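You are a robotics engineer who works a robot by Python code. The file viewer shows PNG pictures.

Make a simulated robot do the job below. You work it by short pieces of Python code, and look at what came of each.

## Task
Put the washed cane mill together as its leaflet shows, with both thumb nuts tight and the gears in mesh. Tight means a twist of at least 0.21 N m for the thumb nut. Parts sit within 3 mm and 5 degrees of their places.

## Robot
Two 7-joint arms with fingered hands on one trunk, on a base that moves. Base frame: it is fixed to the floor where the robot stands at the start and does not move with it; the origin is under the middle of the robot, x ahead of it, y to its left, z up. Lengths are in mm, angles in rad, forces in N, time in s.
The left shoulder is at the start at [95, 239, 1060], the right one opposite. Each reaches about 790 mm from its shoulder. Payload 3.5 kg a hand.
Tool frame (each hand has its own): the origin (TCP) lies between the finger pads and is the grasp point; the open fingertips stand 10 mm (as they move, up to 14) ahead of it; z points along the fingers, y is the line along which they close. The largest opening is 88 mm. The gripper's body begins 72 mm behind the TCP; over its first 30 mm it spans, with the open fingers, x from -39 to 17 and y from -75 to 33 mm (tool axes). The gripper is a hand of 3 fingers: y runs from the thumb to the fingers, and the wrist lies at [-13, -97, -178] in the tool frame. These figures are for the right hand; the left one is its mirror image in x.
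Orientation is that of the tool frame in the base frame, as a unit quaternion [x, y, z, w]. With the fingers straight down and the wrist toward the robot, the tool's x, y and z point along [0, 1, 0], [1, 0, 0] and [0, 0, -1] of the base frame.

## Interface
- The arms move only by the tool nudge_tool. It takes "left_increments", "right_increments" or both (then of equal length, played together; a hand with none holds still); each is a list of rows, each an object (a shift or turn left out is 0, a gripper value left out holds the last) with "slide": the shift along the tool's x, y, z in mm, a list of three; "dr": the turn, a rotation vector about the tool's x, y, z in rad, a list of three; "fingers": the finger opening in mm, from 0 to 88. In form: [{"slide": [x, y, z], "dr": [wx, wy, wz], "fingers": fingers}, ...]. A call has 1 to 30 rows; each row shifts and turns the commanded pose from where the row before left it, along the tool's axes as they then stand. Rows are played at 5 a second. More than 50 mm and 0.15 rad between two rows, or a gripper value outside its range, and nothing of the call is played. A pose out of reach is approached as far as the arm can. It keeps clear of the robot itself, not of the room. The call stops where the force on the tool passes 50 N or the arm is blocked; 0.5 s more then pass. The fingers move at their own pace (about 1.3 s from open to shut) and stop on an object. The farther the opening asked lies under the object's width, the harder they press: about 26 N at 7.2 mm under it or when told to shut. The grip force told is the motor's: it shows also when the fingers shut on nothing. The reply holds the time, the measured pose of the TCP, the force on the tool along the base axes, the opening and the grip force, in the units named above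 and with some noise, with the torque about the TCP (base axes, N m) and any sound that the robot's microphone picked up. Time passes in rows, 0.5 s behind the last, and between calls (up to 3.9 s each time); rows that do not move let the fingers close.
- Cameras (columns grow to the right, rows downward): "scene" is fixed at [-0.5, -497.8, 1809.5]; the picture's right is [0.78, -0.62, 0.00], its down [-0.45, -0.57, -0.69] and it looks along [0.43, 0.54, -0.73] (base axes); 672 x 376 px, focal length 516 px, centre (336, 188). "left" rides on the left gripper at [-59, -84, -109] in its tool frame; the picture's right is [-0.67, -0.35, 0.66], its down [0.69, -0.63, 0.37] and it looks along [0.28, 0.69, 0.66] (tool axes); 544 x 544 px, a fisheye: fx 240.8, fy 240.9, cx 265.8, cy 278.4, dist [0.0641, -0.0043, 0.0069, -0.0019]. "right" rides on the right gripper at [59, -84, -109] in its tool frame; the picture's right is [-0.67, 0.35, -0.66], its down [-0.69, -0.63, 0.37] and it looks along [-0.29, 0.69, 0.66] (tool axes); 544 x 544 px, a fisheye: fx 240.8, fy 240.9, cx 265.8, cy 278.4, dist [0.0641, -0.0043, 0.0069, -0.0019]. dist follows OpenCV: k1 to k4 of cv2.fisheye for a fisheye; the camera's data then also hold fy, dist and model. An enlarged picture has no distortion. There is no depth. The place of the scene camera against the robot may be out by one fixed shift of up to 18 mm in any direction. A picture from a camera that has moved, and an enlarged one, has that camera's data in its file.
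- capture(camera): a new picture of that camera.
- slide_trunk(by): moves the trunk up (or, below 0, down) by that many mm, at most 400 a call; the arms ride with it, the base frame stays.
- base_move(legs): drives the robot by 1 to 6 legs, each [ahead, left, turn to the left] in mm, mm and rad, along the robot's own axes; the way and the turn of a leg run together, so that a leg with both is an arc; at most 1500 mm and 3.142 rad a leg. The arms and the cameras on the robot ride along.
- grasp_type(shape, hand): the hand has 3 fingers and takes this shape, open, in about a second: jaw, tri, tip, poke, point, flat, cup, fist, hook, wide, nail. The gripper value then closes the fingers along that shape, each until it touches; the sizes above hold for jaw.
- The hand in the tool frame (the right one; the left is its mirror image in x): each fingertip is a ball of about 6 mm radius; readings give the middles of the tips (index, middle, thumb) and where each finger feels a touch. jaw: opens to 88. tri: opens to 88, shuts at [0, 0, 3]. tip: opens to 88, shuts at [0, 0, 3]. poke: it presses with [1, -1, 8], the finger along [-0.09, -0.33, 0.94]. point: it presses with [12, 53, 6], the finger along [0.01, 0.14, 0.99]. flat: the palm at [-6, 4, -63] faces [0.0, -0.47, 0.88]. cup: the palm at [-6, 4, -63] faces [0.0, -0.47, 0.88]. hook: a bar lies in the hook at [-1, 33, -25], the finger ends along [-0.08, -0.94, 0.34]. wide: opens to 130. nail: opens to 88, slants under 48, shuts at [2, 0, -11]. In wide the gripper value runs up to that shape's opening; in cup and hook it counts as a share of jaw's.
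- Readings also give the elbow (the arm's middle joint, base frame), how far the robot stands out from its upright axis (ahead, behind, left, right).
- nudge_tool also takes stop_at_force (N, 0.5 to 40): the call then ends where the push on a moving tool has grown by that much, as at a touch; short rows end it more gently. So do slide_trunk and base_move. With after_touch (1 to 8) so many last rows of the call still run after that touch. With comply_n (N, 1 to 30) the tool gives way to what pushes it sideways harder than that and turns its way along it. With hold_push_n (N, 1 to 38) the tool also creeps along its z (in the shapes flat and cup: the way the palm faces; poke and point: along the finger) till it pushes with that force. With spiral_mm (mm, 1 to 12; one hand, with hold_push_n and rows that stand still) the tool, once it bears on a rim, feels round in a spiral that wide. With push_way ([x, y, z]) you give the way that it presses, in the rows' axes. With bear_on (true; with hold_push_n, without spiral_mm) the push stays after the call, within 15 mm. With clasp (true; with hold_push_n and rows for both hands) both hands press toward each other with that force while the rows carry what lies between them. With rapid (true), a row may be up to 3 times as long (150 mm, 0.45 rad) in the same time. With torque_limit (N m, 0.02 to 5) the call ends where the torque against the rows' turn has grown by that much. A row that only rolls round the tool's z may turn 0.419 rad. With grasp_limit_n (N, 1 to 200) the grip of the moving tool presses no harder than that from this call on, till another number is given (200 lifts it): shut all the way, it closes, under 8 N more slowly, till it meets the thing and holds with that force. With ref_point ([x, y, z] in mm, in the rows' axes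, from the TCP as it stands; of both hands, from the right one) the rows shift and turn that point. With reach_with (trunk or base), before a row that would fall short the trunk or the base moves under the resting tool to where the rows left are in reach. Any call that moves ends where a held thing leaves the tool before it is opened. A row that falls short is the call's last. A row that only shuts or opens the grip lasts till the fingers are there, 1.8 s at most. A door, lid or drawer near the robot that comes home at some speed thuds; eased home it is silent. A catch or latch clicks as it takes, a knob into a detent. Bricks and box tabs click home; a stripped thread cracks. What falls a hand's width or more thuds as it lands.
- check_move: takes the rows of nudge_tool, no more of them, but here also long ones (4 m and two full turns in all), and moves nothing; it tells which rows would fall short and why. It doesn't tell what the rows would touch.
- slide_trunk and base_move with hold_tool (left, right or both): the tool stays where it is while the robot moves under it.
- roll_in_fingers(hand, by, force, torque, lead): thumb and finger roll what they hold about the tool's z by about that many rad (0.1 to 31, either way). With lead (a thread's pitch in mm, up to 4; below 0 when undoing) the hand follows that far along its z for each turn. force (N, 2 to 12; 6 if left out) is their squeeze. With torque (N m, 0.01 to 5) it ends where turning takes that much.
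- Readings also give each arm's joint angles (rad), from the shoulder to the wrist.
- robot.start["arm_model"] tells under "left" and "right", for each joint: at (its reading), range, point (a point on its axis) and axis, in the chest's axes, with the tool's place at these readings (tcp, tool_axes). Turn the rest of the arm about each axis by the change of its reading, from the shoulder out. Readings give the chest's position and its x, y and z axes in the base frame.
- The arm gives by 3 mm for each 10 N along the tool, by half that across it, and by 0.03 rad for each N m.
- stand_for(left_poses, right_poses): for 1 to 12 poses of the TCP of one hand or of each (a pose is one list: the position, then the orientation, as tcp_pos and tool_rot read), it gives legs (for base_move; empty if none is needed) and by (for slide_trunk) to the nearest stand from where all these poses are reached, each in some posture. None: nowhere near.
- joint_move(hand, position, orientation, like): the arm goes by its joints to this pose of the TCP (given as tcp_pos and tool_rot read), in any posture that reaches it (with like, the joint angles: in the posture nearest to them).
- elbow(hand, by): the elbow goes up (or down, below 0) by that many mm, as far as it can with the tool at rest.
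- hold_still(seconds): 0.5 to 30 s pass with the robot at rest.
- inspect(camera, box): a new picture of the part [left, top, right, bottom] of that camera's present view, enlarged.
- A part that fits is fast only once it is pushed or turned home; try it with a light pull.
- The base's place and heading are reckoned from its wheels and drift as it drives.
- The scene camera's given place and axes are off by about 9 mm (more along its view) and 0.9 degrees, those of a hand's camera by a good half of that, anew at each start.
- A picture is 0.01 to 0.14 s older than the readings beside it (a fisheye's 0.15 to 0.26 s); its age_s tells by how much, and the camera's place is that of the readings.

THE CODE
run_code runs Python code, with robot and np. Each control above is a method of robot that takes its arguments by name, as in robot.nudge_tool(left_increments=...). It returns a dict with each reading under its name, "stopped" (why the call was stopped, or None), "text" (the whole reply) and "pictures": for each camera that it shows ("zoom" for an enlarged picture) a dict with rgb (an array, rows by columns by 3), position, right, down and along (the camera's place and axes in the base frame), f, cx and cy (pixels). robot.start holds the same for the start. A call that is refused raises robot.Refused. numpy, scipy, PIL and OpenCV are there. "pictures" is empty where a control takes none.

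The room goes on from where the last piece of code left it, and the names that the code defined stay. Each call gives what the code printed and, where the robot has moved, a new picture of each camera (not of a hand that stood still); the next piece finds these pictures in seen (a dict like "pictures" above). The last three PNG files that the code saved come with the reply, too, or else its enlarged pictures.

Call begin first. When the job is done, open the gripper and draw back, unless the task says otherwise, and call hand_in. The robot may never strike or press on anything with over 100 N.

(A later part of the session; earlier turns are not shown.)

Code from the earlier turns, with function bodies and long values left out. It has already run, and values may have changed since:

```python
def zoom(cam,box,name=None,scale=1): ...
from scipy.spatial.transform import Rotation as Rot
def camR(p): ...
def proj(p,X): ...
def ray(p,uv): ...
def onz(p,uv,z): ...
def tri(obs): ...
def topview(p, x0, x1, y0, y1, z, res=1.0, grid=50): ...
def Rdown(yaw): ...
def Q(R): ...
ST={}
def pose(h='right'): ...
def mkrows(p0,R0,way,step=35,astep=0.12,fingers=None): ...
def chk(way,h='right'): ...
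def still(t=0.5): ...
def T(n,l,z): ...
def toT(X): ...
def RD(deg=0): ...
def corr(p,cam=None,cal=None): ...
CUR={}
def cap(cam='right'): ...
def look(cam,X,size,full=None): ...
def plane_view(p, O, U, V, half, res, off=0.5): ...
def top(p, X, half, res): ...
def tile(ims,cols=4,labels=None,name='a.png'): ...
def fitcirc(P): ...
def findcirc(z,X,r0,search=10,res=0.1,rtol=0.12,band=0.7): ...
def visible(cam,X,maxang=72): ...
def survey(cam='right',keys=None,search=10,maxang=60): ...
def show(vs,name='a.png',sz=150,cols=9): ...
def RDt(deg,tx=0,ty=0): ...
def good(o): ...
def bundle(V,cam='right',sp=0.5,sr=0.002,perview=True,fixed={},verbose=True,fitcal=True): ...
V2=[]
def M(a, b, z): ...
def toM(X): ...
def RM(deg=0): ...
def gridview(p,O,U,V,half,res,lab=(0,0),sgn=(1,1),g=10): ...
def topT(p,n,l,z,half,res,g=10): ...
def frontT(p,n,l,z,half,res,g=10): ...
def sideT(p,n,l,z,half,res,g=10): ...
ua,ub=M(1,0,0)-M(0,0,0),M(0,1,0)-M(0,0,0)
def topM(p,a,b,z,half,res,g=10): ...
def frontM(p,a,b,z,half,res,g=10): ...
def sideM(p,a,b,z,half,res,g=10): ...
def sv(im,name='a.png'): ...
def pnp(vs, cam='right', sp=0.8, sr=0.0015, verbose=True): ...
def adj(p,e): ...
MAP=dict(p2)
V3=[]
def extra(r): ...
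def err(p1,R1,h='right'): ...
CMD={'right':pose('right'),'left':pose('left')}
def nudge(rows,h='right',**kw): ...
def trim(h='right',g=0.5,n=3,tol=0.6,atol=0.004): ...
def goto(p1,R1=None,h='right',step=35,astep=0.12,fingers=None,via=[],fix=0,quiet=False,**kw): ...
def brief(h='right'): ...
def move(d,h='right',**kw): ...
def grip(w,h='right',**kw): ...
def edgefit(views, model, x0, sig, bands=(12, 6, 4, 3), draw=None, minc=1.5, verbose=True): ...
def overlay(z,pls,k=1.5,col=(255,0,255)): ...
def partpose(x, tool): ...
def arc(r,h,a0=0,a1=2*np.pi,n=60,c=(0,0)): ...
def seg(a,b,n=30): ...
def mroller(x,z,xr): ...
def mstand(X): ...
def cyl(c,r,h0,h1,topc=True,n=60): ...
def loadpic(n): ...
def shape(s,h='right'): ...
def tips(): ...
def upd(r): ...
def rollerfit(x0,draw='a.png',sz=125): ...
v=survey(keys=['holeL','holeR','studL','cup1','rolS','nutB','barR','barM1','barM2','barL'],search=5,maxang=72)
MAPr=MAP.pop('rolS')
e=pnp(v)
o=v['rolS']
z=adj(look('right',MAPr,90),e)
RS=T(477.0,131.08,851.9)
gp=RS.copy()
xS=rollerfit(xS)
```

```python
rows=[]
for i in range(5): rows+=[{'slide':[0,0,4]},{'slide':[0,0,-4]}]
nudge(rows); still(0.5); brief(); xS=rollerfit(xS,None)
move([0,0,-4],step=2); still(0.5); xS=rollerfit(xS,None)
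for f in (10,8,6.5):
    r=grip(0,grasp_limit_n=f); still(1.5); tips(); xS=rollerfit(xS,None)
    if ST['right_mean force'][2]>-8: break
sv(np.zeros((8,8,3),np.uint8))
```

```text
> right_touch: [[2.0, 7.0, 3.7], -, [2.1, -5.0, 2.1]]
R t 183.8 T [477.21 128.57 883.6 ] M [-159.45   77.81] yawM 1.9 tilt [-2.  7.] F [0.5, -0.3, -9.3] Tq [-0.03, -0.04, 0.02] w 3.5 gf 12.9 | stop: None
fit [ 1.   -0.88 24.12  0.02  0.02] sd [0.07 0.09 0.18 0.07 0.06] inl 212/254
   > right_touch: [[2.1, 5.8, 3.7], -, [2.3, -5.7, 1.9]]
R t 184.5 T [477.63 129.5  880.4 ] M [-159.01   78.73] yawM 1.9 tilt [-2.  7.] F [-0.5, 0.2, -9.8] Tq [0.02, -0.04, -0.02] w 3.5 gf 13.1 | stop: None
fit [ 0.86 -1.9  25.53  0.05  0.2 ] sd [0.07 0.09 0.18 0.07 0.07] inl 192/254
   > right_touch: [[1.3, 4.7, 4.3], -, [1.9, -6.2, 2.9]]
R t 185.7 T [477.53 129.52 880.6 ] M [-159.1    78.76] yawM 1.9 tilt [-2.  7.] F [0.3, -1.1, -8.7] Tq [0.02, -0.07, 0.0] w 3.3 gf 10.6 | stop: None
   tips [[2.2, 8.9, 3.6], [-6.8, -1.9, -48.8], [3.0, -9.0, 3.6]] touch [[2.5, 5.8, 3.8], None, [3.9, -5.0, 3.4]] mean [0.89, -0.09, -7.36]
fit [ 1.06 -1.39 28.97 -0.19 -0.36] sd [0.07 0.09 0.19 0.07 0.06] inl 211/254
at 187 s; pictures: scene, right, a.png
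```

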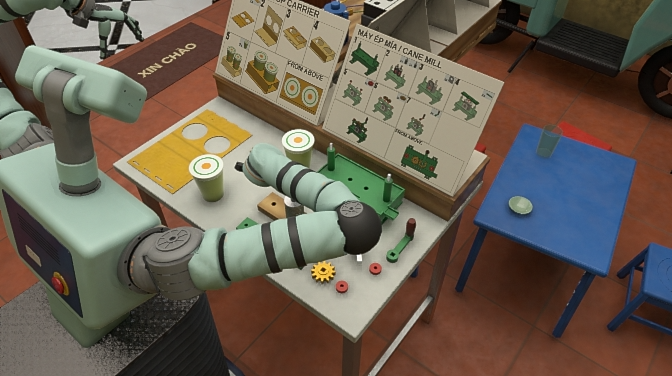

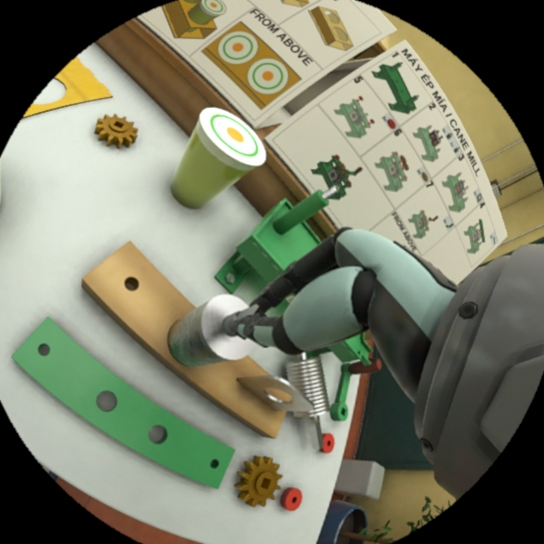

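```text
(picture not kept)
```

```python
move([0,0,-3],step=2); grip(26); still(0.5)
xS=rollerfit([1,-1,25,0,0],None)
P,R=partpose(xS,pose()); print('roller',toT(P))
gp=P-ub*1.5-ua*0.5; gp[2]=874
goto(gp,RM(2),step=10,fix=3); still(0.5)
xS=rollerfit([1.5,0,22,0,0],None)
for f in (8,14,19):
    grip(0,grasp_limit_n=f); still(0.7); tips()
xS=rollerfit(xS,None)
move([0,0,8],step=3); still(1); brief(); tips()
xS=rollerfit(xS,None)
rows=[]
for i in range(5): rows+=[{'slide':[0,0,3]},{'slide':[0,0,-3]}]
nudge(rows); still(3); brief(); tips(); xS=rollerfit(xS)
```

```text
> right_touch: [[2.3, 6.2, 4.2], -, [2.1, -4.7, 2.6]]
R t 187.9 T [476.1  130.88 879.5 ] M [-160.51   80.14] yawM 1.9 tilt [0. 7.] F [1.8, -2.3, 0.1] Tq [-0.02, -0.05, -0.05] w 2.7 gf 10.3 | stop: None
R t 190.4 T [476.68 132.08 881.2 ] M [-159.9    81.33] yawM 1.9 tilt [-2.  7.] F [-0.4, -1.0, -0.9] Tq [-0.03, 0.02, 0.06] w 27.7 gf 0.0 | stop: None
fit [-1.23 -1.42 28.71 -0.16 -0.29] sd [0.07 0.1  0.2  0.07 0.06] inl 207/254
roller [475.31 130.97 852.48]
R t 193.8 T [474.91 129.71 873.1 ] M [-161.72   79.01] yawM 2.0 tilt [-1. -4.] F [0.2, 0.5, 0.4] Tq [0.0, -0.01, -0.02] w 27.7 gf 0.1 | stop: None
fit [ 0.44  0.57 21.02 -0.2   0.15] sd [0.07 0.1  0.18 0.07 0.06] inl 210/254
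   > right_touch: [[0.8, 8.8, 3.7], -, [0.4, -2.7, 2.0]]
R t 195.8 T [474.84 129.83 871.9 ] M [-161.8    79.13] yawM 2.0 tilt [-2. -3.] F [0.3, -0.6, 0.8] Tq [-0.01, -0.03, 0.0] w 7.7 gf 8.2 | stop: None
   tips [[1.1, 11.3, 4.6], [-7.4, -2.3, -45.8], [0.2, -7.5, 1.9]] touch [[1.1, 8.3, 4.8], None, [-0.6, -3.3, 2.2]] mean [1.16, -0.15, -0.07]
   > right_touch: [[1.8, 9.1, 4.3], -, [1.0, -2.4, 1.5]]
R t 197.2 T [474.72 129.35 872.  ] M [-161.92   78.64] yawM 1.9 tilt [-1. -2.] F [1.7, -1.7, 1.4] Tq [-0.03, -0.05, -0.05] w 6.7 gf 14.0 | stop: None
   tips [[2.7, 11.9, 4.4], [-7.1, -2.0, -48.8], [1.3, -6.0, 1.9]] touch [[3.3, 8.2, 4.1], None, [0.7, -2.4, 1.6]] mean [1.32, -2.26, 0.21]
   > right_touch: [[0.0, 9.1, 4.2], -, [0.9, -1.7, 2.3]]
R t 198.5 T [475.  130.1 872.7] M [-161.62   79.39] yawM 2.0 tilt [-1. -4.] F [0.7, -0.8, 0.6] Tq [0.03, -0.03, 0.03] w 6.3 gf 19.6 | stop: None
   tips [[0.3, 11.4, 3.6], [-7.1, -2.0, -48.8], [-0.6, -6.4, 2.6]] touch [[-0.5, 9.1, 2.9], None, [-0.4, -3.1, 2.2]] mean [1.21, -0.75, -0.02]
fit [ 0.09  0.39 20.52 -0.17  0.11] sd [0.06 0.09 0.17 0.07 0.06] inl 215/254
   > right_touch: [[1.1, 7.3, 3.3], -, [2.6, -2.6, 1.8]]
R t 200.3 T [475.2  128.73 882.3 ] M [-161.46   78.01] yawM 2.0 tilt [-2. -3.] F [0.8, 0.9, -9.5] Tq [0.0, 0.02, 0.0] w 6.1 gf 19.4 | stop: None
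R t 201.3 T [474.78 128.72 882.  ] M [-161.87   78.01] yawM 2.0 tilt [-2. -3.] F [-0.3, -0.4, -10.6] Tq [0.0, 0.01, -0.01] w 6.0 gf 19.1 | stop: None
   tips [[0.3, 11.4, 3.6], [-7.1, -2.0, -48.8], [1.6, -5.8, 1.7]] touch [[1.1, 8.0, 3.0], None, [2.8, -3.1, 2.1]] mean [0.38, -0.2, -9.73]
fit [ 1.68  2.01 22.32 -0.08 -0.29] sd [0.07 0.09 0.17 0.07 0.06] inl 213/254
   > right_touch: [[0.6, 8.1, 3.1], -, [0.8, -3.2, 1.6]]
R t 206.6 T [474.85 129.01 880.5 ] M [-161.8   78.3] yawM 2.0 tilt [-2. -3.] F [1.4, -0.1, -9.9] Tq [-0.01, 0.03, 0.03] w 5.8 gf 19.3 | stop: None
   tips [[0.3, 11.4, 3.6], [-7.1, -2.0, -48.8], [0.2, -6.8, 1.4]] touch [[0.4, 8.6, 2.7], None, [-0.5, -3.4, 2.0]] mean [0.2, -0.07, -9.77]
fit [ 1.55  0.69 22.77 -0.61 -0.37] sd [0.07 0.09 0.18 0.07 0.06] inl 218/254
at 207 s; pictures: scene, right, a.png
```

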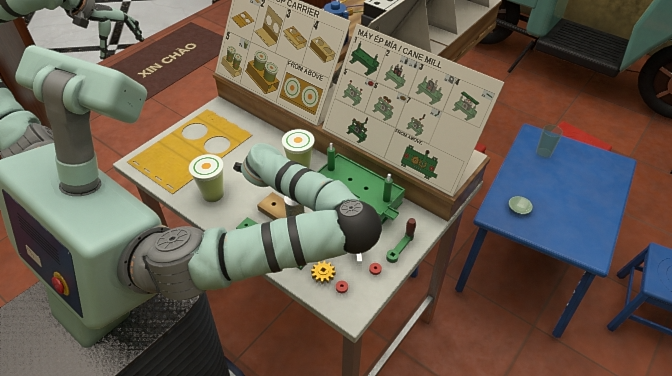

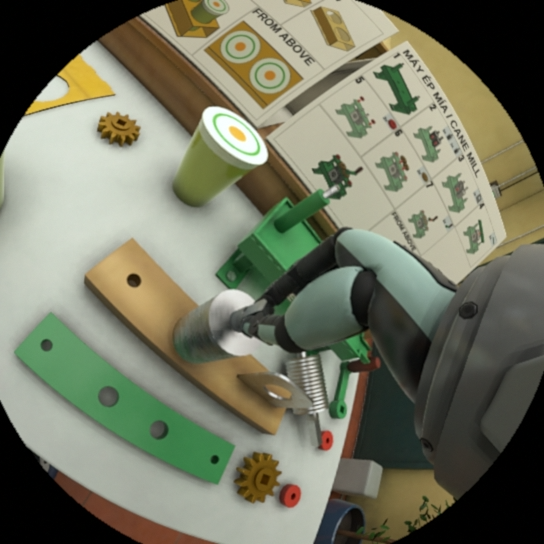

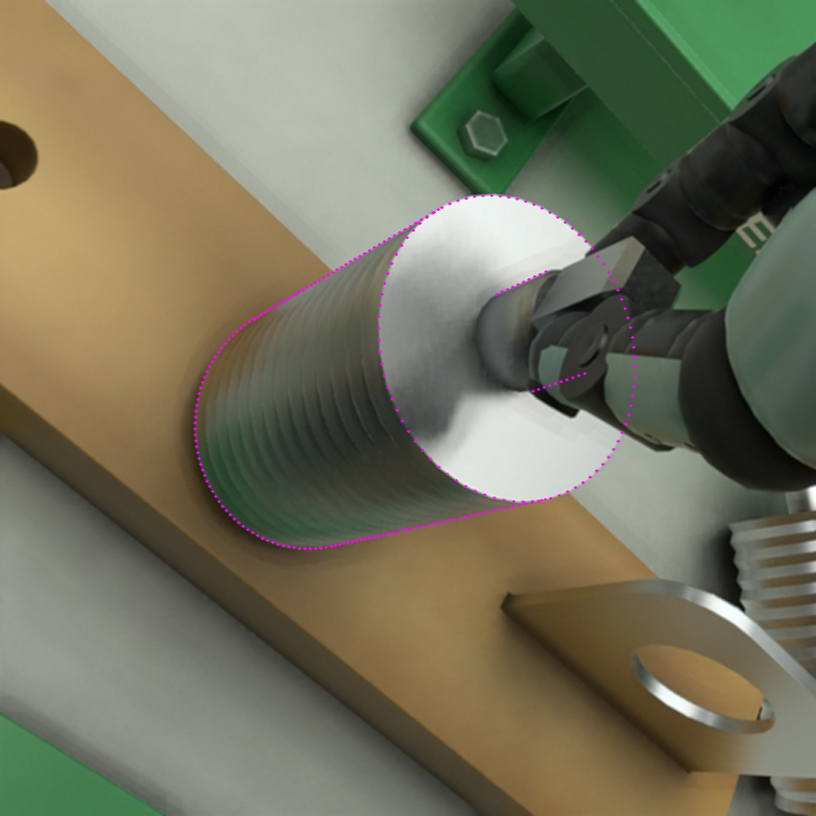

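```python
def glide(p1,R1=None,h='right',vmax=8,wmax=0.05,ref=None,quiet=False,**kw):
    # smooth start and stop; ref: point in the tool frame that goes along the straight line
    p0,R0=CMD[h]; R1=R0 if R1 is None else R1; p1=np.array(p1,float)
    ref=np.zeros(3) if ref is None else np.array(ref,float)
    rv=Rot.from_matrix(R0.T@R1).as_rotvec(); a0=p0+R0@ref; a1=p1+R1@ref
    n=int(np.clip(np.ceil(max(np.linalg.norm(p1-p0)/vmax,np.linalg.norm(rv)/wmax)*1.57),3,30))
    s=(1-np.cos(np.pi*np.arange(1,n+1)/n))/2
    way=[]
    for t in s:
        R=R0@Rot.from_rotvec(rv*t).as_matrix(); way.append((a0+(a1-a0)*t-R@ref,R))
    r=nudge(mkrows(p0,R0,way,49,0.149),h,**kw)
    if not quiet: brief(h)
    return r
grip(0,grasp_limit_n=21); still(0.5)
p=CMD['right'][0]
glide([p[0],p[1],900],vmax=3); still(1); tips(); xS=rollerfit(xS,None)
glide([p[0]+5,p[1]-20,900],vmax=5); glide([p[0],p[1],900],vmax=5); still(1); tips(); xS=rollerfit(xS)
```

```text
> right_touch: [[2.1, 7.7, 3.5], -, [-1.5, -2.7, 1.8]]
R t 207.1 T [474.87 129.11 880.5 ] M [-161.77   78.4 ] yawM 2.0 tilt [-2. -3.] F [0.2, -0.2, -10.8] Tq [0.02, 0.02, 0.01] w 5.5 gf 21.0 | stop: None
   > right_touch: [[1.3, 8.2, 2.5], -, [1.6, -2.9, 1.5]]
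R t 210.0 T [474.14 129.48 900.5 ] M [-162.5    78.79] yawM 2.0 tilt [-2. -3.] F [0.2, 1.3, -9.6] Tq [0.0, -0.01, 0.0] w 5.6 gf 21.2 | stop: None
   tips [[0.9, 9.9, 3.5], [-7.1, -2.0, -48.8], [-1.8, -7.0, 2.4]] touch [[0.4, 7.9, 2.9], None, [-0.8, -3.1, 2.1]] mean [0.16, 0.18, -10.01]
fit [-0.2   0.25 24.55  0.52 -0.62] sd [0.07 0.09 0.17 0.07 0.06] inl 227/254
   > right_touch: [[-0.4, 9.0, 3.5], -, [0.1, -3.2, 1.6]]
R t 212.7 T [474.33 107.89 899.  ] M [-162.81   57.21] yawM 2.0 tilt [-2. -3.] F [0.3, -0.5, -9.4] Tq [-0.01, 0.04, 0.01] w 5.5 gf 21.1 | stop: None
   > right_touch: [[2.2, 9.5, 3.5], -, [3.6, -1.9, 2.2]]
R t 214.4 T [474.01 129.82 900.  ] M [-162.62   79.13] yawM 2.0 tilt [-1. -4.] F [-0.6, 0.1, -9.8] Tq [-0.04, 0.01, 0.02] w 4.4 gf 20.7 | stop: None
   tips [[-0.7, 10.7, 4.0], [-7.1, -2.0, -48.8], [3.0, -5.9, 2.0]] touch [[0.5, 9.1, 3.1], None, [2.7, -1.3, 2.0]] mean [0.08, -0.34, -9.98]
fit [ 2.49  1.38 24.8   1.46  0.14] sd [0.06 0.09 0.17 0.06 0.06] inl 226/254
at 215 s; pictures: scene, right, a.png
```

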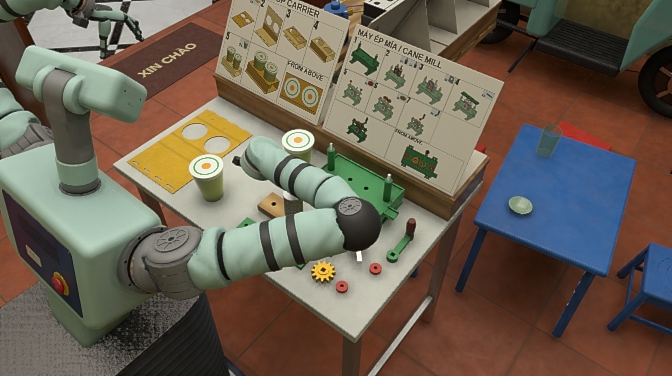

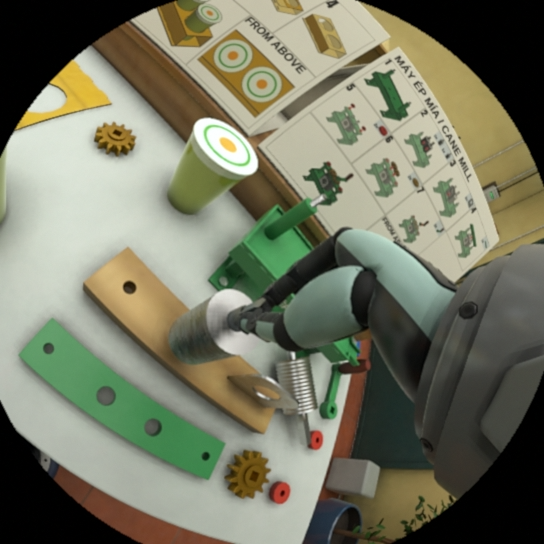

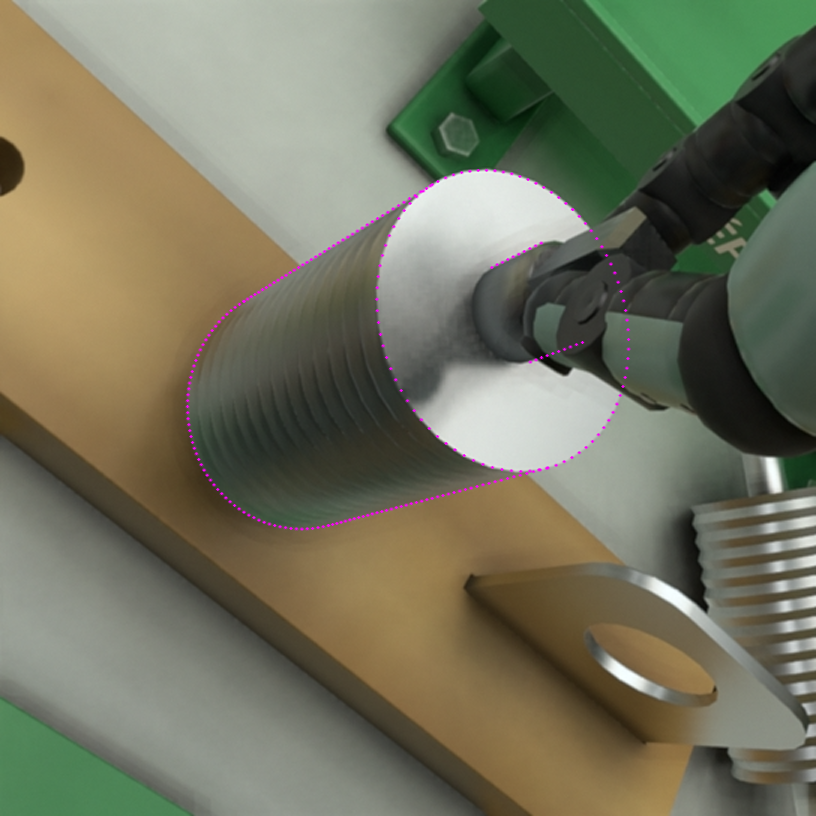

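```python
def where(keys=None,search=4,verbose=True,cam='right'):
    v=survey(cam,keys=keys or list(MAP),search=search,maxang=70)
    return pnp(v,verbose=verbose),v
def wpose(x,e):
    P,R=partpose(x,CUR['right']['tool']); C=CUR['right']['position']; Re=Rot.from_rotvec(e[3:]).as_matrix()
    return C+e[:3]+Re@(P-C),Re@R
HS=T(476.24,130.92,781)
e,v=where(); P,R=wpose(xS,e); pin=P-84*R[:,2]; print(toT(pin),toT(R[:,2]))
d=HS-pin; d[2]+=3; glide(CMD['right'][0]+d,vmax=2); still(0.7)
xS=rollerfit(xS,None); e,v=where(); P,R=wpose(xS,e); pin=P-84*R[:,2]; print(toT(pin),toT(R[:,2]))
sv(np.zeros((8,8,3),np.uint8))
```

```text
pnp ['barL', 'barM1', 'barR', 'crank', 'cup1', 'gear1', 'nutA', 'nutB', 'studL'] [-0.31  0.73  0.55] [-1.16 -0.1   0.77] rms 0.035
[472.72 132.42 791.71] [0.03 0.   1.  ]
   > right_touch: [[0.4, 9.4, 3.1], -, [0.1, -2.2, 2.0]]
R t 216.8 T [479.29 126.87 892.  ] M [-157.42   76.06] yawM 2.0 tilt [-2. -3.] F [-0.4, -0.2, -10.6] Tq [-0.06, -0.02, -0.01] w 4.4 gf 20.9 | stop: None
fit [ 2.24 -1.2  23.98  1.78 -0.68] sd [0.07 0.09 0.17 0.07 0.06] inl 219/254
pnp ['barL', 'barM1', 'barR', 'crank', 'cup1', 'gear1', 'nutA', 'nutB', 'studL'] [ 0.32  0.2  -0.3 ] [0.27 0.13 0.14] rms 0.032
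[475.31 127.72 783.86] [0.03 0.02 1.  ]
at 218 s; pictures: scene, right, a.png
```

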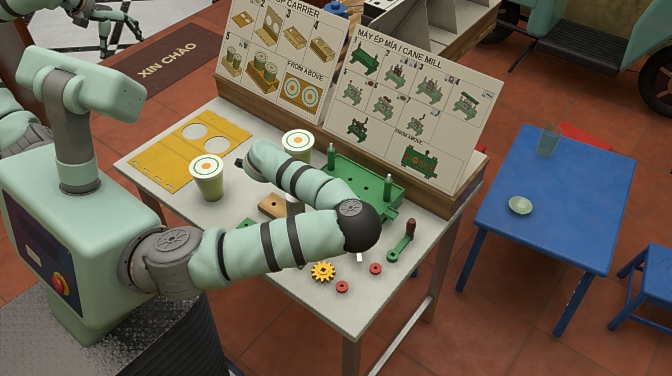

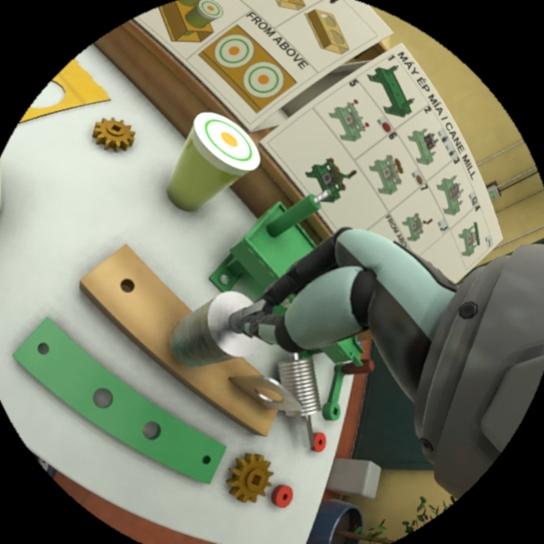

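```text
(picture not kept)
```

```python
def tiny(): sv(np.zeros((8,8,3),np.uint8))
def rstate(x,draw=None,keys=None):
    still(0.7); x=rollerfit(x,draw); e,v=where(keys,verbose=False); P,R=wpose(x,e); pin=P-84*R[:,2]
    print('  pin T',toT(pin),'M',toM(pin),'axis',toT(R[:,2])*57.3); return x,pin,R
for i in range(3):
    d=HS-pin; d[2]=0
    if np.linalg.norm(d)<1.0: break
    glide(CMD['right'][0]+0.6*d,vmax=1,quiet=True); xS,pin,R=rstate(xS)
r=move([0,0,-12],step=1.5,stop_at_force=4)
xS,pin,R=rstate(xS,'a.png'); tips()
```

```text
> right_touch: [[0.3, 10.0, 2.8], -, [-0.5, -2.2, 1.5]]
fit [ 0.54  2.59 24.85  1.64 -0.64] sd [0.07 0.1  0.19 0.07 0.06] inl 224/254
  pin T [476.44 130.05 784.11] M [-160.18   79.31  784.11] axis [ 1.78  0.85 57.27]
   > right_touch: [[0.0, 9.5, 3.0], -, [0.1, -1.6, 1.6]]
R t 221.1 T [480.49 129.87 881.3 ] M [-156.14   79.04] yawM 2.0 tilt [-2. -3.] F [-0.4, 0.3, -10.6] Tq [0.04, 0.04, -0.03] w 4.4 gf 20.7 | stop: None
fit [ 0.03 -0.39 24.36  2.09 -0.38] sd [0.07 0.09 0.17 0.07 0.06] inl 209/254
  pin T [476.75 130.28 772.39] M [-159.87   79.53  772.39] axis [ 2.21  0.68 57.25]
   tips [[-0.7, 10.7, 4.0], [-7.1, -2.0, -48.8], [0.2, -5.5, 2.0]] touch [[-0.5, 8.5, 2.4], None, [-0.1, -2.9, 2.3]] mean [0.0, 0.07, -9.88]
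at 222 s; pictures: scene, right, a.png
```

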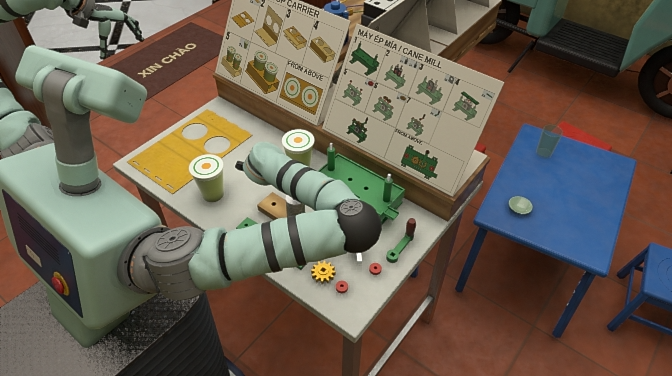

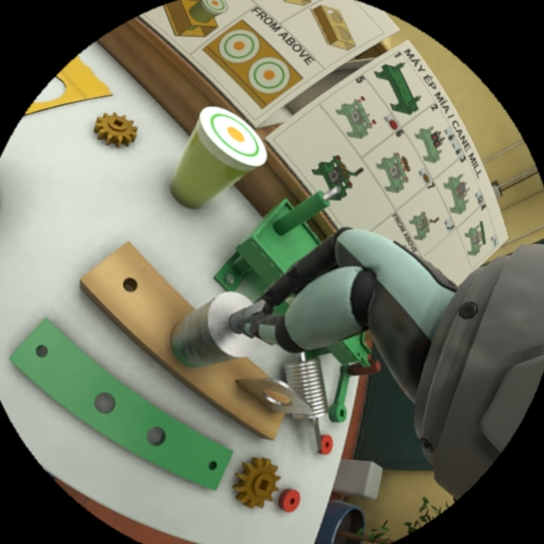

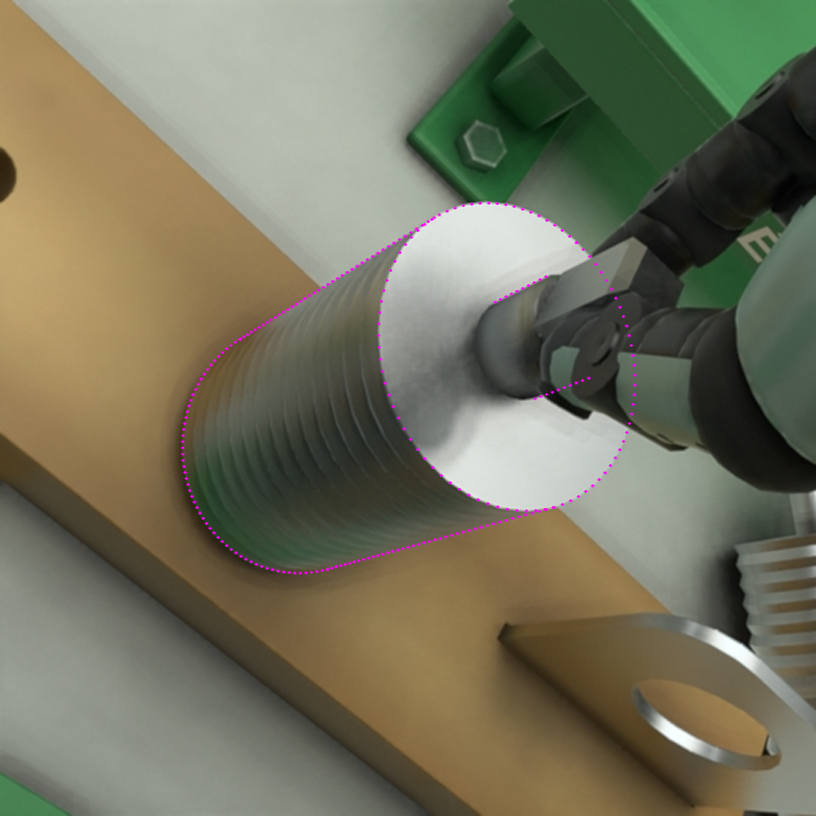

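```python
L=[];LR=[]
for v in V2+V3:
    z=next(iter(v.values()))['z']; p,R=z['tool']; b=z['raw']
    L.append(R.T@(b['position']-p)); LR.append(R.T@camR(b))
L=np.array(L); print(L, L.mean(0),L.std(0))
Rm=Rot.from_matrix(np.array(LR)).mean(); print((Rot.from_matrix(np.array(LR))*Rm.inv()).as_rotvec()*1000)
print(Rm.as_matrix().T.round(4))
```

```text
[[  59.02  -83.98 -111.42]
 [  60.67  -85.02 -108.54]
 [  58.93  -84.79 -109.5 ]
 [  57.47  -83.28 -110.41]
 [  56.25  -85.2  -109.72]
 [  59.91  -84.4  -110.33]
 [  60.52  -84.54 -109.84]
 [  59.36  -85.73 -110.44]
 [  58.14  -84.8  -109.36]
 [  59.1   -83.88 -111.2 ]
 [  58.96  -85.59 -109.68]
 [  57.71  -85.49 -109.61]
 [  59.37  -84.15 -110.6 ]
 [  57.48  -83.58 -109.94]] [  58.78  -84.6  -110.04] [1.2  0.74 0.73]
[[ 0.37  0.53 -2.02]
 [ 2.04 -0.93 -0.36]
 [-1.82  0.77 -0.76]
 [ 0.07 -0.52 -0.02]
 [-1.22 -0.02  1.33]
 [ 0.29 -0.58  0.26]
 [-0.67 -1.37  0.65]
 [-0.62  0.28  0.13]
 [ 0.85  0.63 -2.5 ]
 [ 0.31 -1.58 -0.67]
 [-1.03 -0.25  0.55]
 [-0.5   0.24  1.9 ]
 [-0.59  1.18  0.6 ]
 [ 2.52  1.64  0.92]]
[[-0.67  0.35 -0.66]
 [-0.69 -0.63  0.37]
 [-0.29  0.69  0.66]]
at 222 s; pictures: none, as the robot has not moved
```

```python
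MNT={'right':(L.mean(0),Rm.as_matrix())}
def cap(cam='right'):
    p=corr(robot.capture(camera=cam)['pictures'][cam],cam)
    if cam in MNT:
        t,Rc=MNT[cam]; R=camR(p['raw'])@Rc.T; p['tool']=(p['raw']['position']-R@t,R)
    elif cam!='scene': p['tool']=pose(cam)
    CUR[cam]=p; return p
def truepose(e,cam='right'):
    p,R=CUR[cam]['tool']; C=CUR[cam]['position']; Re=Rot.from_rotvec(e[3:]).as_matrix()
    return C+e[:3]+Re@(p-C),Re@R
def sync(keys=None,wait=0.7,verbose=True):
    if wait: still(wait)
    e,v=where(keys,verbose=False); p,R=truepose(e); pc,Rc=CMD['right']
    if verbose: print('  sync n=%d'%sum(good(o) for o in v.values()),'T',toT(p),'true-cmd',toT(p-pc),Rot.from_matrix(R@Rc.T).as_rotvec()*1000)
    CMD['right']=(p,R); return e
def extra(r):
    std=('time_s','left_','right_','trunk travel','robot x','stands out','chest ','right joints allow','left joints allow')
    for l in r['text'].split('\n'):
        if not l.startswith(std): print('   >',l)
sync(); xS=rollerfit(xS,None)
for k in range(3):
    rows=[]
    for i in range(6): rows+=[{'slide':[0,0,-5]},{'slide':[0,0,5]}]
    nudge(rows); sync(); xS=rollerfit(xS,None)
tips(); tiny()
```

```text
sync n=7 T [479.4  131.01 880.97] true-cmd [0.48 1.13 0.68] [-2.47  3.01 -0.77]
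fit [ 0.25  0.69 24.64  2.03 -0.45] sd [0.07 0.09 0.19 0.07 0.07] inl 211/254
  sync n=8 T [478.47 130.35 879.54] true-cmd [-0.93 -0.66 -1.43] [ 0.   -0.48  0.03]
fit [ 0.66  0.56 25.11  2.22  0.01] sd [0.1  0.14 0.31 0.07 0.07] inl 191/254
  sync n=8 T [478.86 131.4  880.34] true-cmd [0.4  1.04 0.8 ] [-0.17  0.11 -0.12]
fit [ 0.5   0.61 25.84  2.47 -0.08] sd [0.11 0.16 0.37 0.08 0.08] inl 186/254
  sync n=9 T [477.59 131.11 879.72] true-cmd [-1.27 -0.29 -0.62] [-0.02  0.12  0.2 ]
fit [ 0.67  0.47 25.41  1.98 -0.25] sd [0.1  0.13 0.29 0.07 0.08] inl 198/254
   tips [[0.3, 10.9, 3.1], [-7.1, -2.0, -48.8], [0.2, -5.5, 2.0]] touch [[-0.5, 8.1, 3.3], None, [0.8, -3.4, 1.8]] mean [0.11, 0.06, -9.82]
at 233 s; pictures: scene, a.png
```

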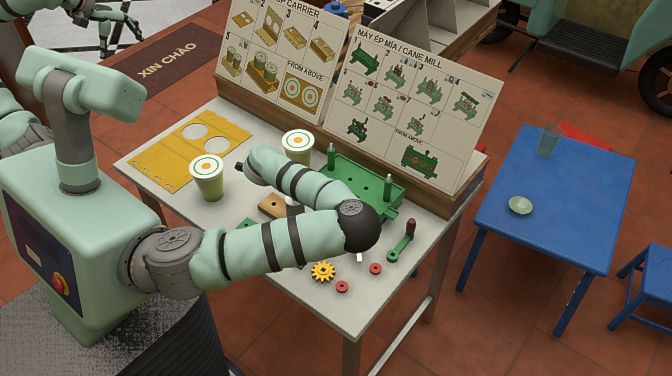

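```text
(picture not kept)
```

```python
move(-ua*2,step=1,quiet=True)
move([0,0,-8],step=1.5,stop_at_force=8)
grip(26); e=sync(); xS=rollerfit([0,0,24,0,0],None); P,R=wpose(xS,e); print('roller',toT(P))
def sqfit(z,X,hs=4.0,ang=0,draw=None):
    def m(x,z,xr):
        c,s=np.cos(np.radians(x[2])),np.sin(np.radians(x[2])); u=ua*c+ub*s; w=-ua*s+ub*c; C=np.array(X)+ua*x[0]+ub*x[1]; h=x[3]
        return [seg(C+h*(a-0.8*b),C+h*(a+0.8*b),15) for a,b in((u,w),(-u,w),(w,u),(-w,u))]
    return edgefit([z],m,[0,0,ang,hs],[2,2,10,0.5],bands=(14,8,4,3),draw=draw)
gp=P-ub*0.5-ua*1.0; gp[2]=871.5
goto(gp,RM(1),step=3); sync()
xS=rollerfit([0.5,1,19.6,0,0],'a.png')
```

```text
> stopped in row 6 (right hand): the force on the tool changed by as much as was asked; the commanded pose now lies on the row's line, as far along as the tool got
R t 235.4 T [475.94 129.27 877.8 ] M [-160.71   78.54] yawM 1.9 tilt [-2. -3.] F [0.5, 0.9, -7.9] Tq [-0.02, -0.03, -0.03] w 5.7 gf 21.2 | stop: stopped in row 6 (right hand): the force on the tool changed by as much as was asked; the commanded pose now lies on the row's line, as far along as the tool got
R t 236.7 T [476.09 129.03 877.3 ] M [-160.56   78.3 ] yawM 2.0 tilt [-2. -3.] F [0.6, -0.7, 0.2] Tq [0.01, -0.02, 0.0] w 24.5 gf 0.0 | stop: None
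  sync n=7 T [476.32 129.91 876.51] true-cmd [ 0.38  0.64 -1.29] [ 0.7  -0.71  1.23]
fit [ 0.9  -0.07 24.61 -0.2   0.19] sd [0.07 0.11 0.2  0.07 0.06] inl 205/254
roller [476.14 130.75 851.89]
R t 238.1 T [473.99 130.64 870.5 ] M [-162.62   79.95] yawM 1.2 tilt [3. 0.] F [-0.3, -0.2, -0.6] Tq [0.0, 0.0, 0.0] w 25.1 gf 0.1 | stop: None
  sync n=8 T [474.24 131.29 870.93] true-cmd [-0.91  1.06 -0.57] [ 0.98 -1.86  2.48]
fit [-0.6   1.79 18.98  0.06  0.01] sd [0.07 0.12 0.21 0.08 0.07] inl 202/254
at 239 s; pictures: scene, right, a.png
```

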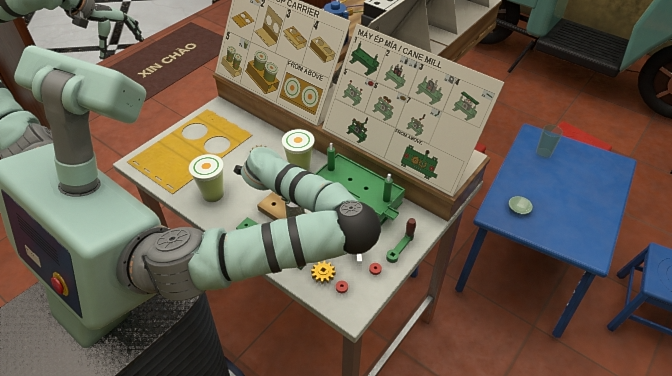

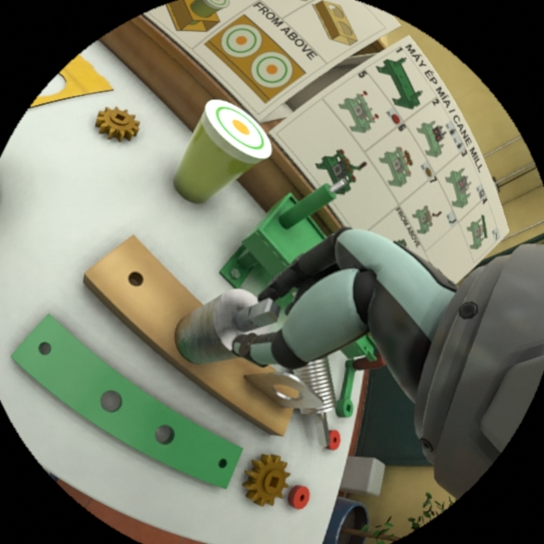

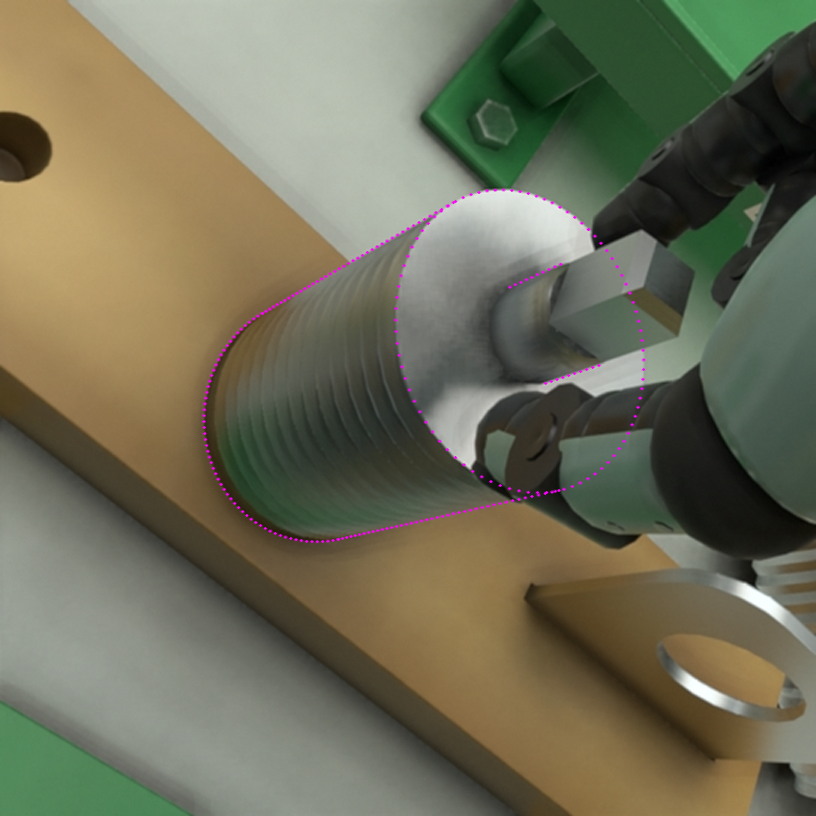

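```python
e=sync(wait=0); z=adj(look('right',P+[0,0,31.6],30),e); q=sqfit(z,P+[0,0,31.6],draw='b.png')
gp=P-ub*0.3-ua*1.0; gp[2]=873.5
goto(gp,RM(q[2]),step=3); sync()
xS=rollerfit([0.3,1,21.6,0,0],None)
for f in (8,15,21):
    grip(0,grasp_limit_n=f); still(0.6); tips()
xS=rollerfit(xS,None)
glide(CMD['right'][0]+[0,0,9],vmax=3); still(1); tips(); xS=rollerfit(xS)
```

```text
sync n=8 T [474.24 131.29 870.93] true-cmd [ 0. -0.  0.] [0.03 0.06 0.02]
fit [ 0.4  -0.28  9.61  3.92] sd [0.02 0.02 0.39 0.01] inl 60/60
R t 239.5 T [475.79 130.44 871.6 ] M [-160.82   79.71] yawM 9.2 tilt [ 1. -3.] F [-0.4, 0.0, -0.6] Tq [-0.05, -0.02, -0.02] w 25.1 gf 0.0 | stop: None
  sync n=8 T [474.76 130.98 872.91] true-cmd [-0.39  0.55 -0.59] [-1.37 -0.83 -8.16]
fit [-0.39  1.17 20.77 -0.07  0.13] sd [0.07 0.11 0.17 0.07 0.06] inl 200/254
R t 241.7 T [475.18 130.88 873.1 ] M [-161.43   80.17] yawM 9.0 tilt [-1. -2.] F [1.9, 1.9, 0.5] Tq [0.01, -0.05, -0.03] w 4.7 gf 8.1 | stop: None
   tips [[-0.3, 11.3, 3.7], [-6.7, -3.7, -46.7], [0.1, -8.0, 2.2]] touch [[0.1, 8.2, 5.0], None, [-0.1, -2.8, 1.7]] mean [2.08, 1.77, 1.09]
R t 243.0 T [476.34 128.77 873.4 ] M [-160.32   78.03] yawM 9.6 tilt [3. 1.] F [2.4, 1.7, 1.3] Tq [0.01, -0.01, -0.03] w 4.9 gf 15.2 | stop: None
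   tips [[1.9, 9.8, 3.9], [-7.3, -1.4, -49.2], [1.1, -6.6, 2.6]] touch [[2.6, 7.9, 4.1], None, [1.0, -4.3, 1.9]] mean [2.85, 1.27, 0.92]
R t 244.1 T [476.09 129.03 873.4 ] M [-160.56   78.3 ] yawM 9.5 tilt [ 2. -1.] F [1.0, 1.5, 0.9] Tq [0.02, -0.1, 0.0] w 4.3 gf 20.9 | stop: None
   tips [[0.3, 9.5, 3.8], [-7.3, -1.4, -49.2], [-0.4, -6.8, 2.0]] touch [[0.4, 8.8, 4.0], None, [0.4, -4.1, 2.4]] mean [2.17, 2.26, 0.71]
fit [-0.12  0.16 21.12  0.04  0.17] sd [0.06 0.09 0.17 0.06 0.06] inl 208/254
R t 246.4 T [475.03 129.79 883.2 ] M [-161.6    79.08] yawM 9.6 tilt [-1. -2.] F [0.5, 0.7, -8.5] Tq [-0.01, -0.01, -0.02] w 3.9 gf 20.9 | stop: None
   tips [[0.3, 9.5, 3.8], [-7.3, -1.4, -49.2], [-0.5, -8.2, 1.6]] touch [[-0.2, 6.9, 3.4], None, [-0.5, -4.0, 1.6]] mean [0.33, 0.09, -9.64]
fit [-0.35 -0.05 22.54 -0.1  -0.06] sd [0.07 0.1  0.18 0.07 0.07] inl 202/254
at 247 s; pictures: scene, right, b.png, a.png
```

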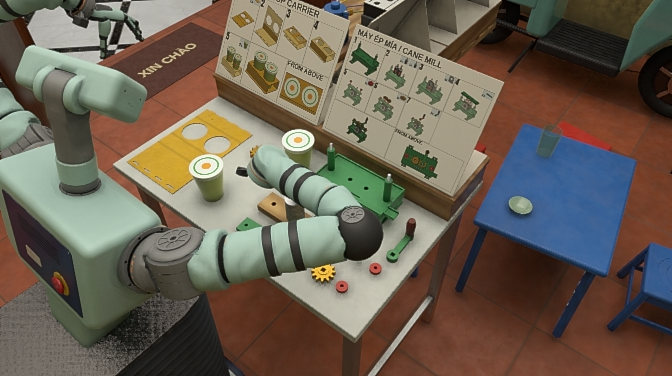

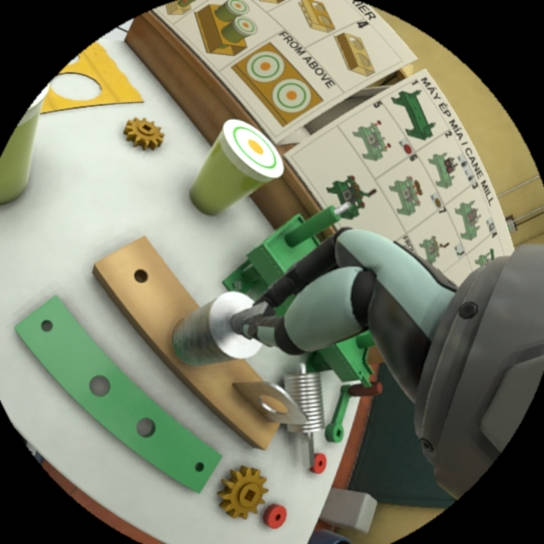

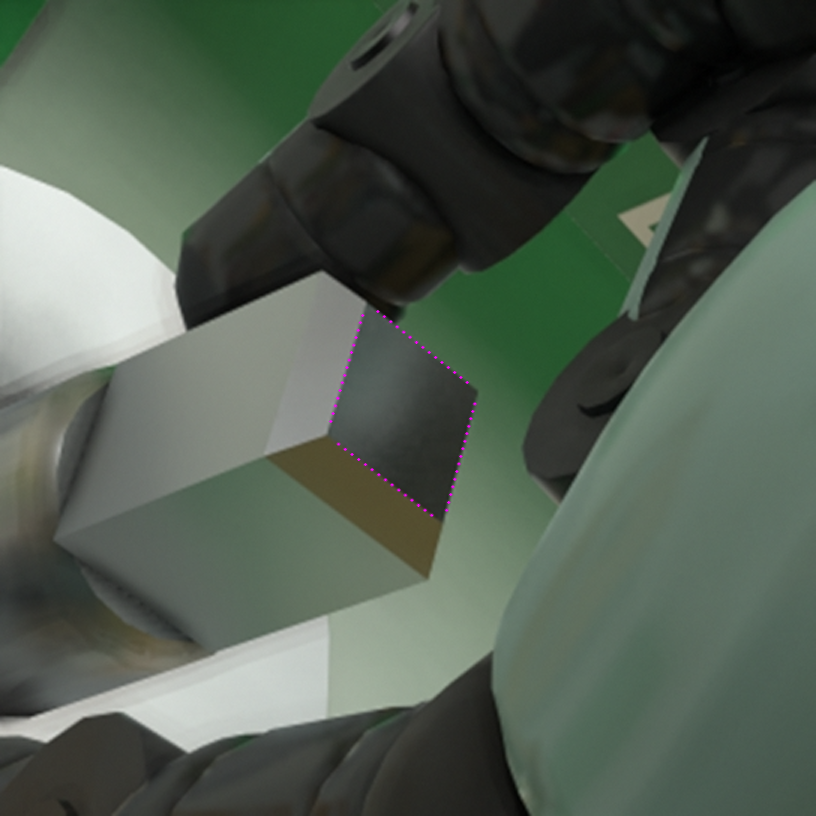

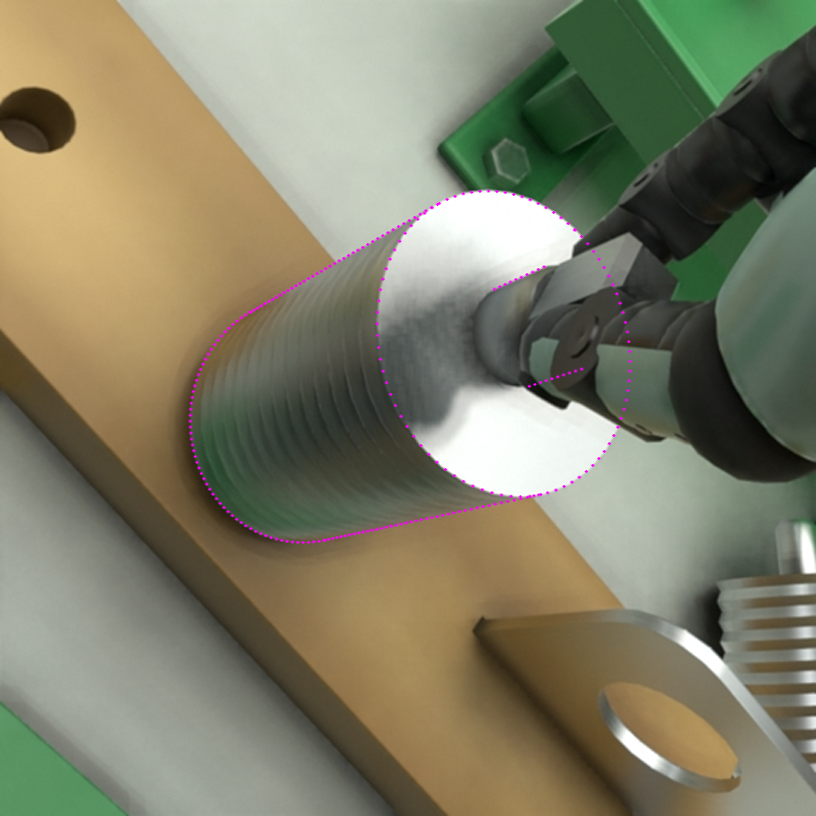

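```python
def stage(p,R=None,vmax=6,lim=26):
    global xS
    r=glide(p,R,vmax=vmax); still(0.6)
    xS=rollerfit(xS,None); tips()
    assert not r['stopped'] and xS[2]<lim
sync(wait=0)
m=toM(CMD['right'][0])
chk([(M(-100,35,905),None),(M(-100,35,950),None),(M(0,26,950),None),(M(0,26,920),None)])
stage(M(m[0],m[1],903),vmax=4)
stage(M(-100,35,903))
stage(M(-95,30,950))
stage(M(0,26,950))
xS,pin,R=rstate(xS,'a.png')
```

```text
sync n=7 T [475.18 130.67 881.89] true-cmd [ 0.41 -0.31 -0.02] [0.22 0.69 8.4 ]
every row is in reach
right fingertips at the last pose, as now bent (base frame): [[614.0, 225.0, 916.0], [606.0, 214.0, 969.0], [598.0, 218.0, 918.0]]
R t 249.6 T [474.63 128.96 904.3 ] M [-162.02   78.25] yawM 9.6 tilt [ 1. -3.] F [0.1, -0.2, -9.2] Tq [-0.01, 0.04, 0.0] w 3.9 gf 20.8 | stop: None
fit [ 0.03 -0.42 22.68  0.77  0.76] sd [0.07 0.1  0.18 0.07 0.06] inl 220/254
   tips [[0.3, 9.5, 3.8], [-7.3, -1.4, -49.2], [-0.5, -8.2, 1.6]] touch [[0.0, 7.2, 4.4], None, [0.3, -4.3, 2.2]] mean [-0.41, -0.12, -9.4]
R t 254.3 T [539.73  84.82 903.1 ] M [-97.96  32.63] yawM 9.6 tilt [ 1. -3.] F [0.2, 1.5, -9.9] Tq [0.01, -0.02, -0.03] w 3.9 gf 20.7 | stop: None
fit [-0.04 -0.47 22.95  0.68  0.59] sd [0.07 0.09 0.17 0.06 0.06] inl 213/254
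   tips [[0.3, 9.5, 3.8], [-7.3, -1.4, -49.2], [-0.5, -8.2, 1.6]] touch [[0.8, 7.5, 4.0], None, [-0.3, -3.9, 2.2]] mean [-0.17, 0.18, -9.88]
R t 258.0 T [545.82  80.04 950.3 ] M [-91.98  27.71] yawM 9.6 tilt [ 1. -3.] F [0.3, 0.6, -9.6] Tq [-0.03, 0.03, 0.0] w 3.7 gf 21.5 | stop: None
fit [ 1.03 -0.26 23.24  0.27  0.67] sd [0.06 0.09 0.16 0.07 0.06] inl 207/254
   tips [[0.3, 9.5, 3.8], [-7.3, -1.4, -49.2], [2.1, -7.3, 2.9]] touch [[0.8, 7.2, 5.0], None, [2.0, -4.0, 3.0]] mean [-0.18, 0.38, -9.95]
R t 264.4 T [638.54  78.21 951.1 ] M [ 0.68 23.73] yawM 9.6 tilt [ 1. -3.] F [0.2, -0.1, -10.1] Tq [0.02, -0.02, 0.0] w 3.5 gf 21.1 | stop: None
fit [-0.35 -0.33 23.81  1.07  0.1 ] sd [0.07 0.1  0.19 0.07 0.06] inl 225/254
   tips [[0.3, 9.5, 3.8], [-7.3, -1.4, -49.2], [-0.1, -7.4, 2.4]] touch [[0.1, 6.0, 3.7], None, [-0.8, -4.2, 2.1]] mean [0.25, 0.32, -9.57]
fit [-0.17 -0.47 23.76  1.35  0.54] sd [0.07 0.09 0.17 0.07 0.06] inl 224/254
  pin T [636.06  79.48 843.75] M [ -1.78  25.06 843.75] axis [ 1.49 -0.18 57.28]
at 266 s; pictures: scene, right, a.png
```

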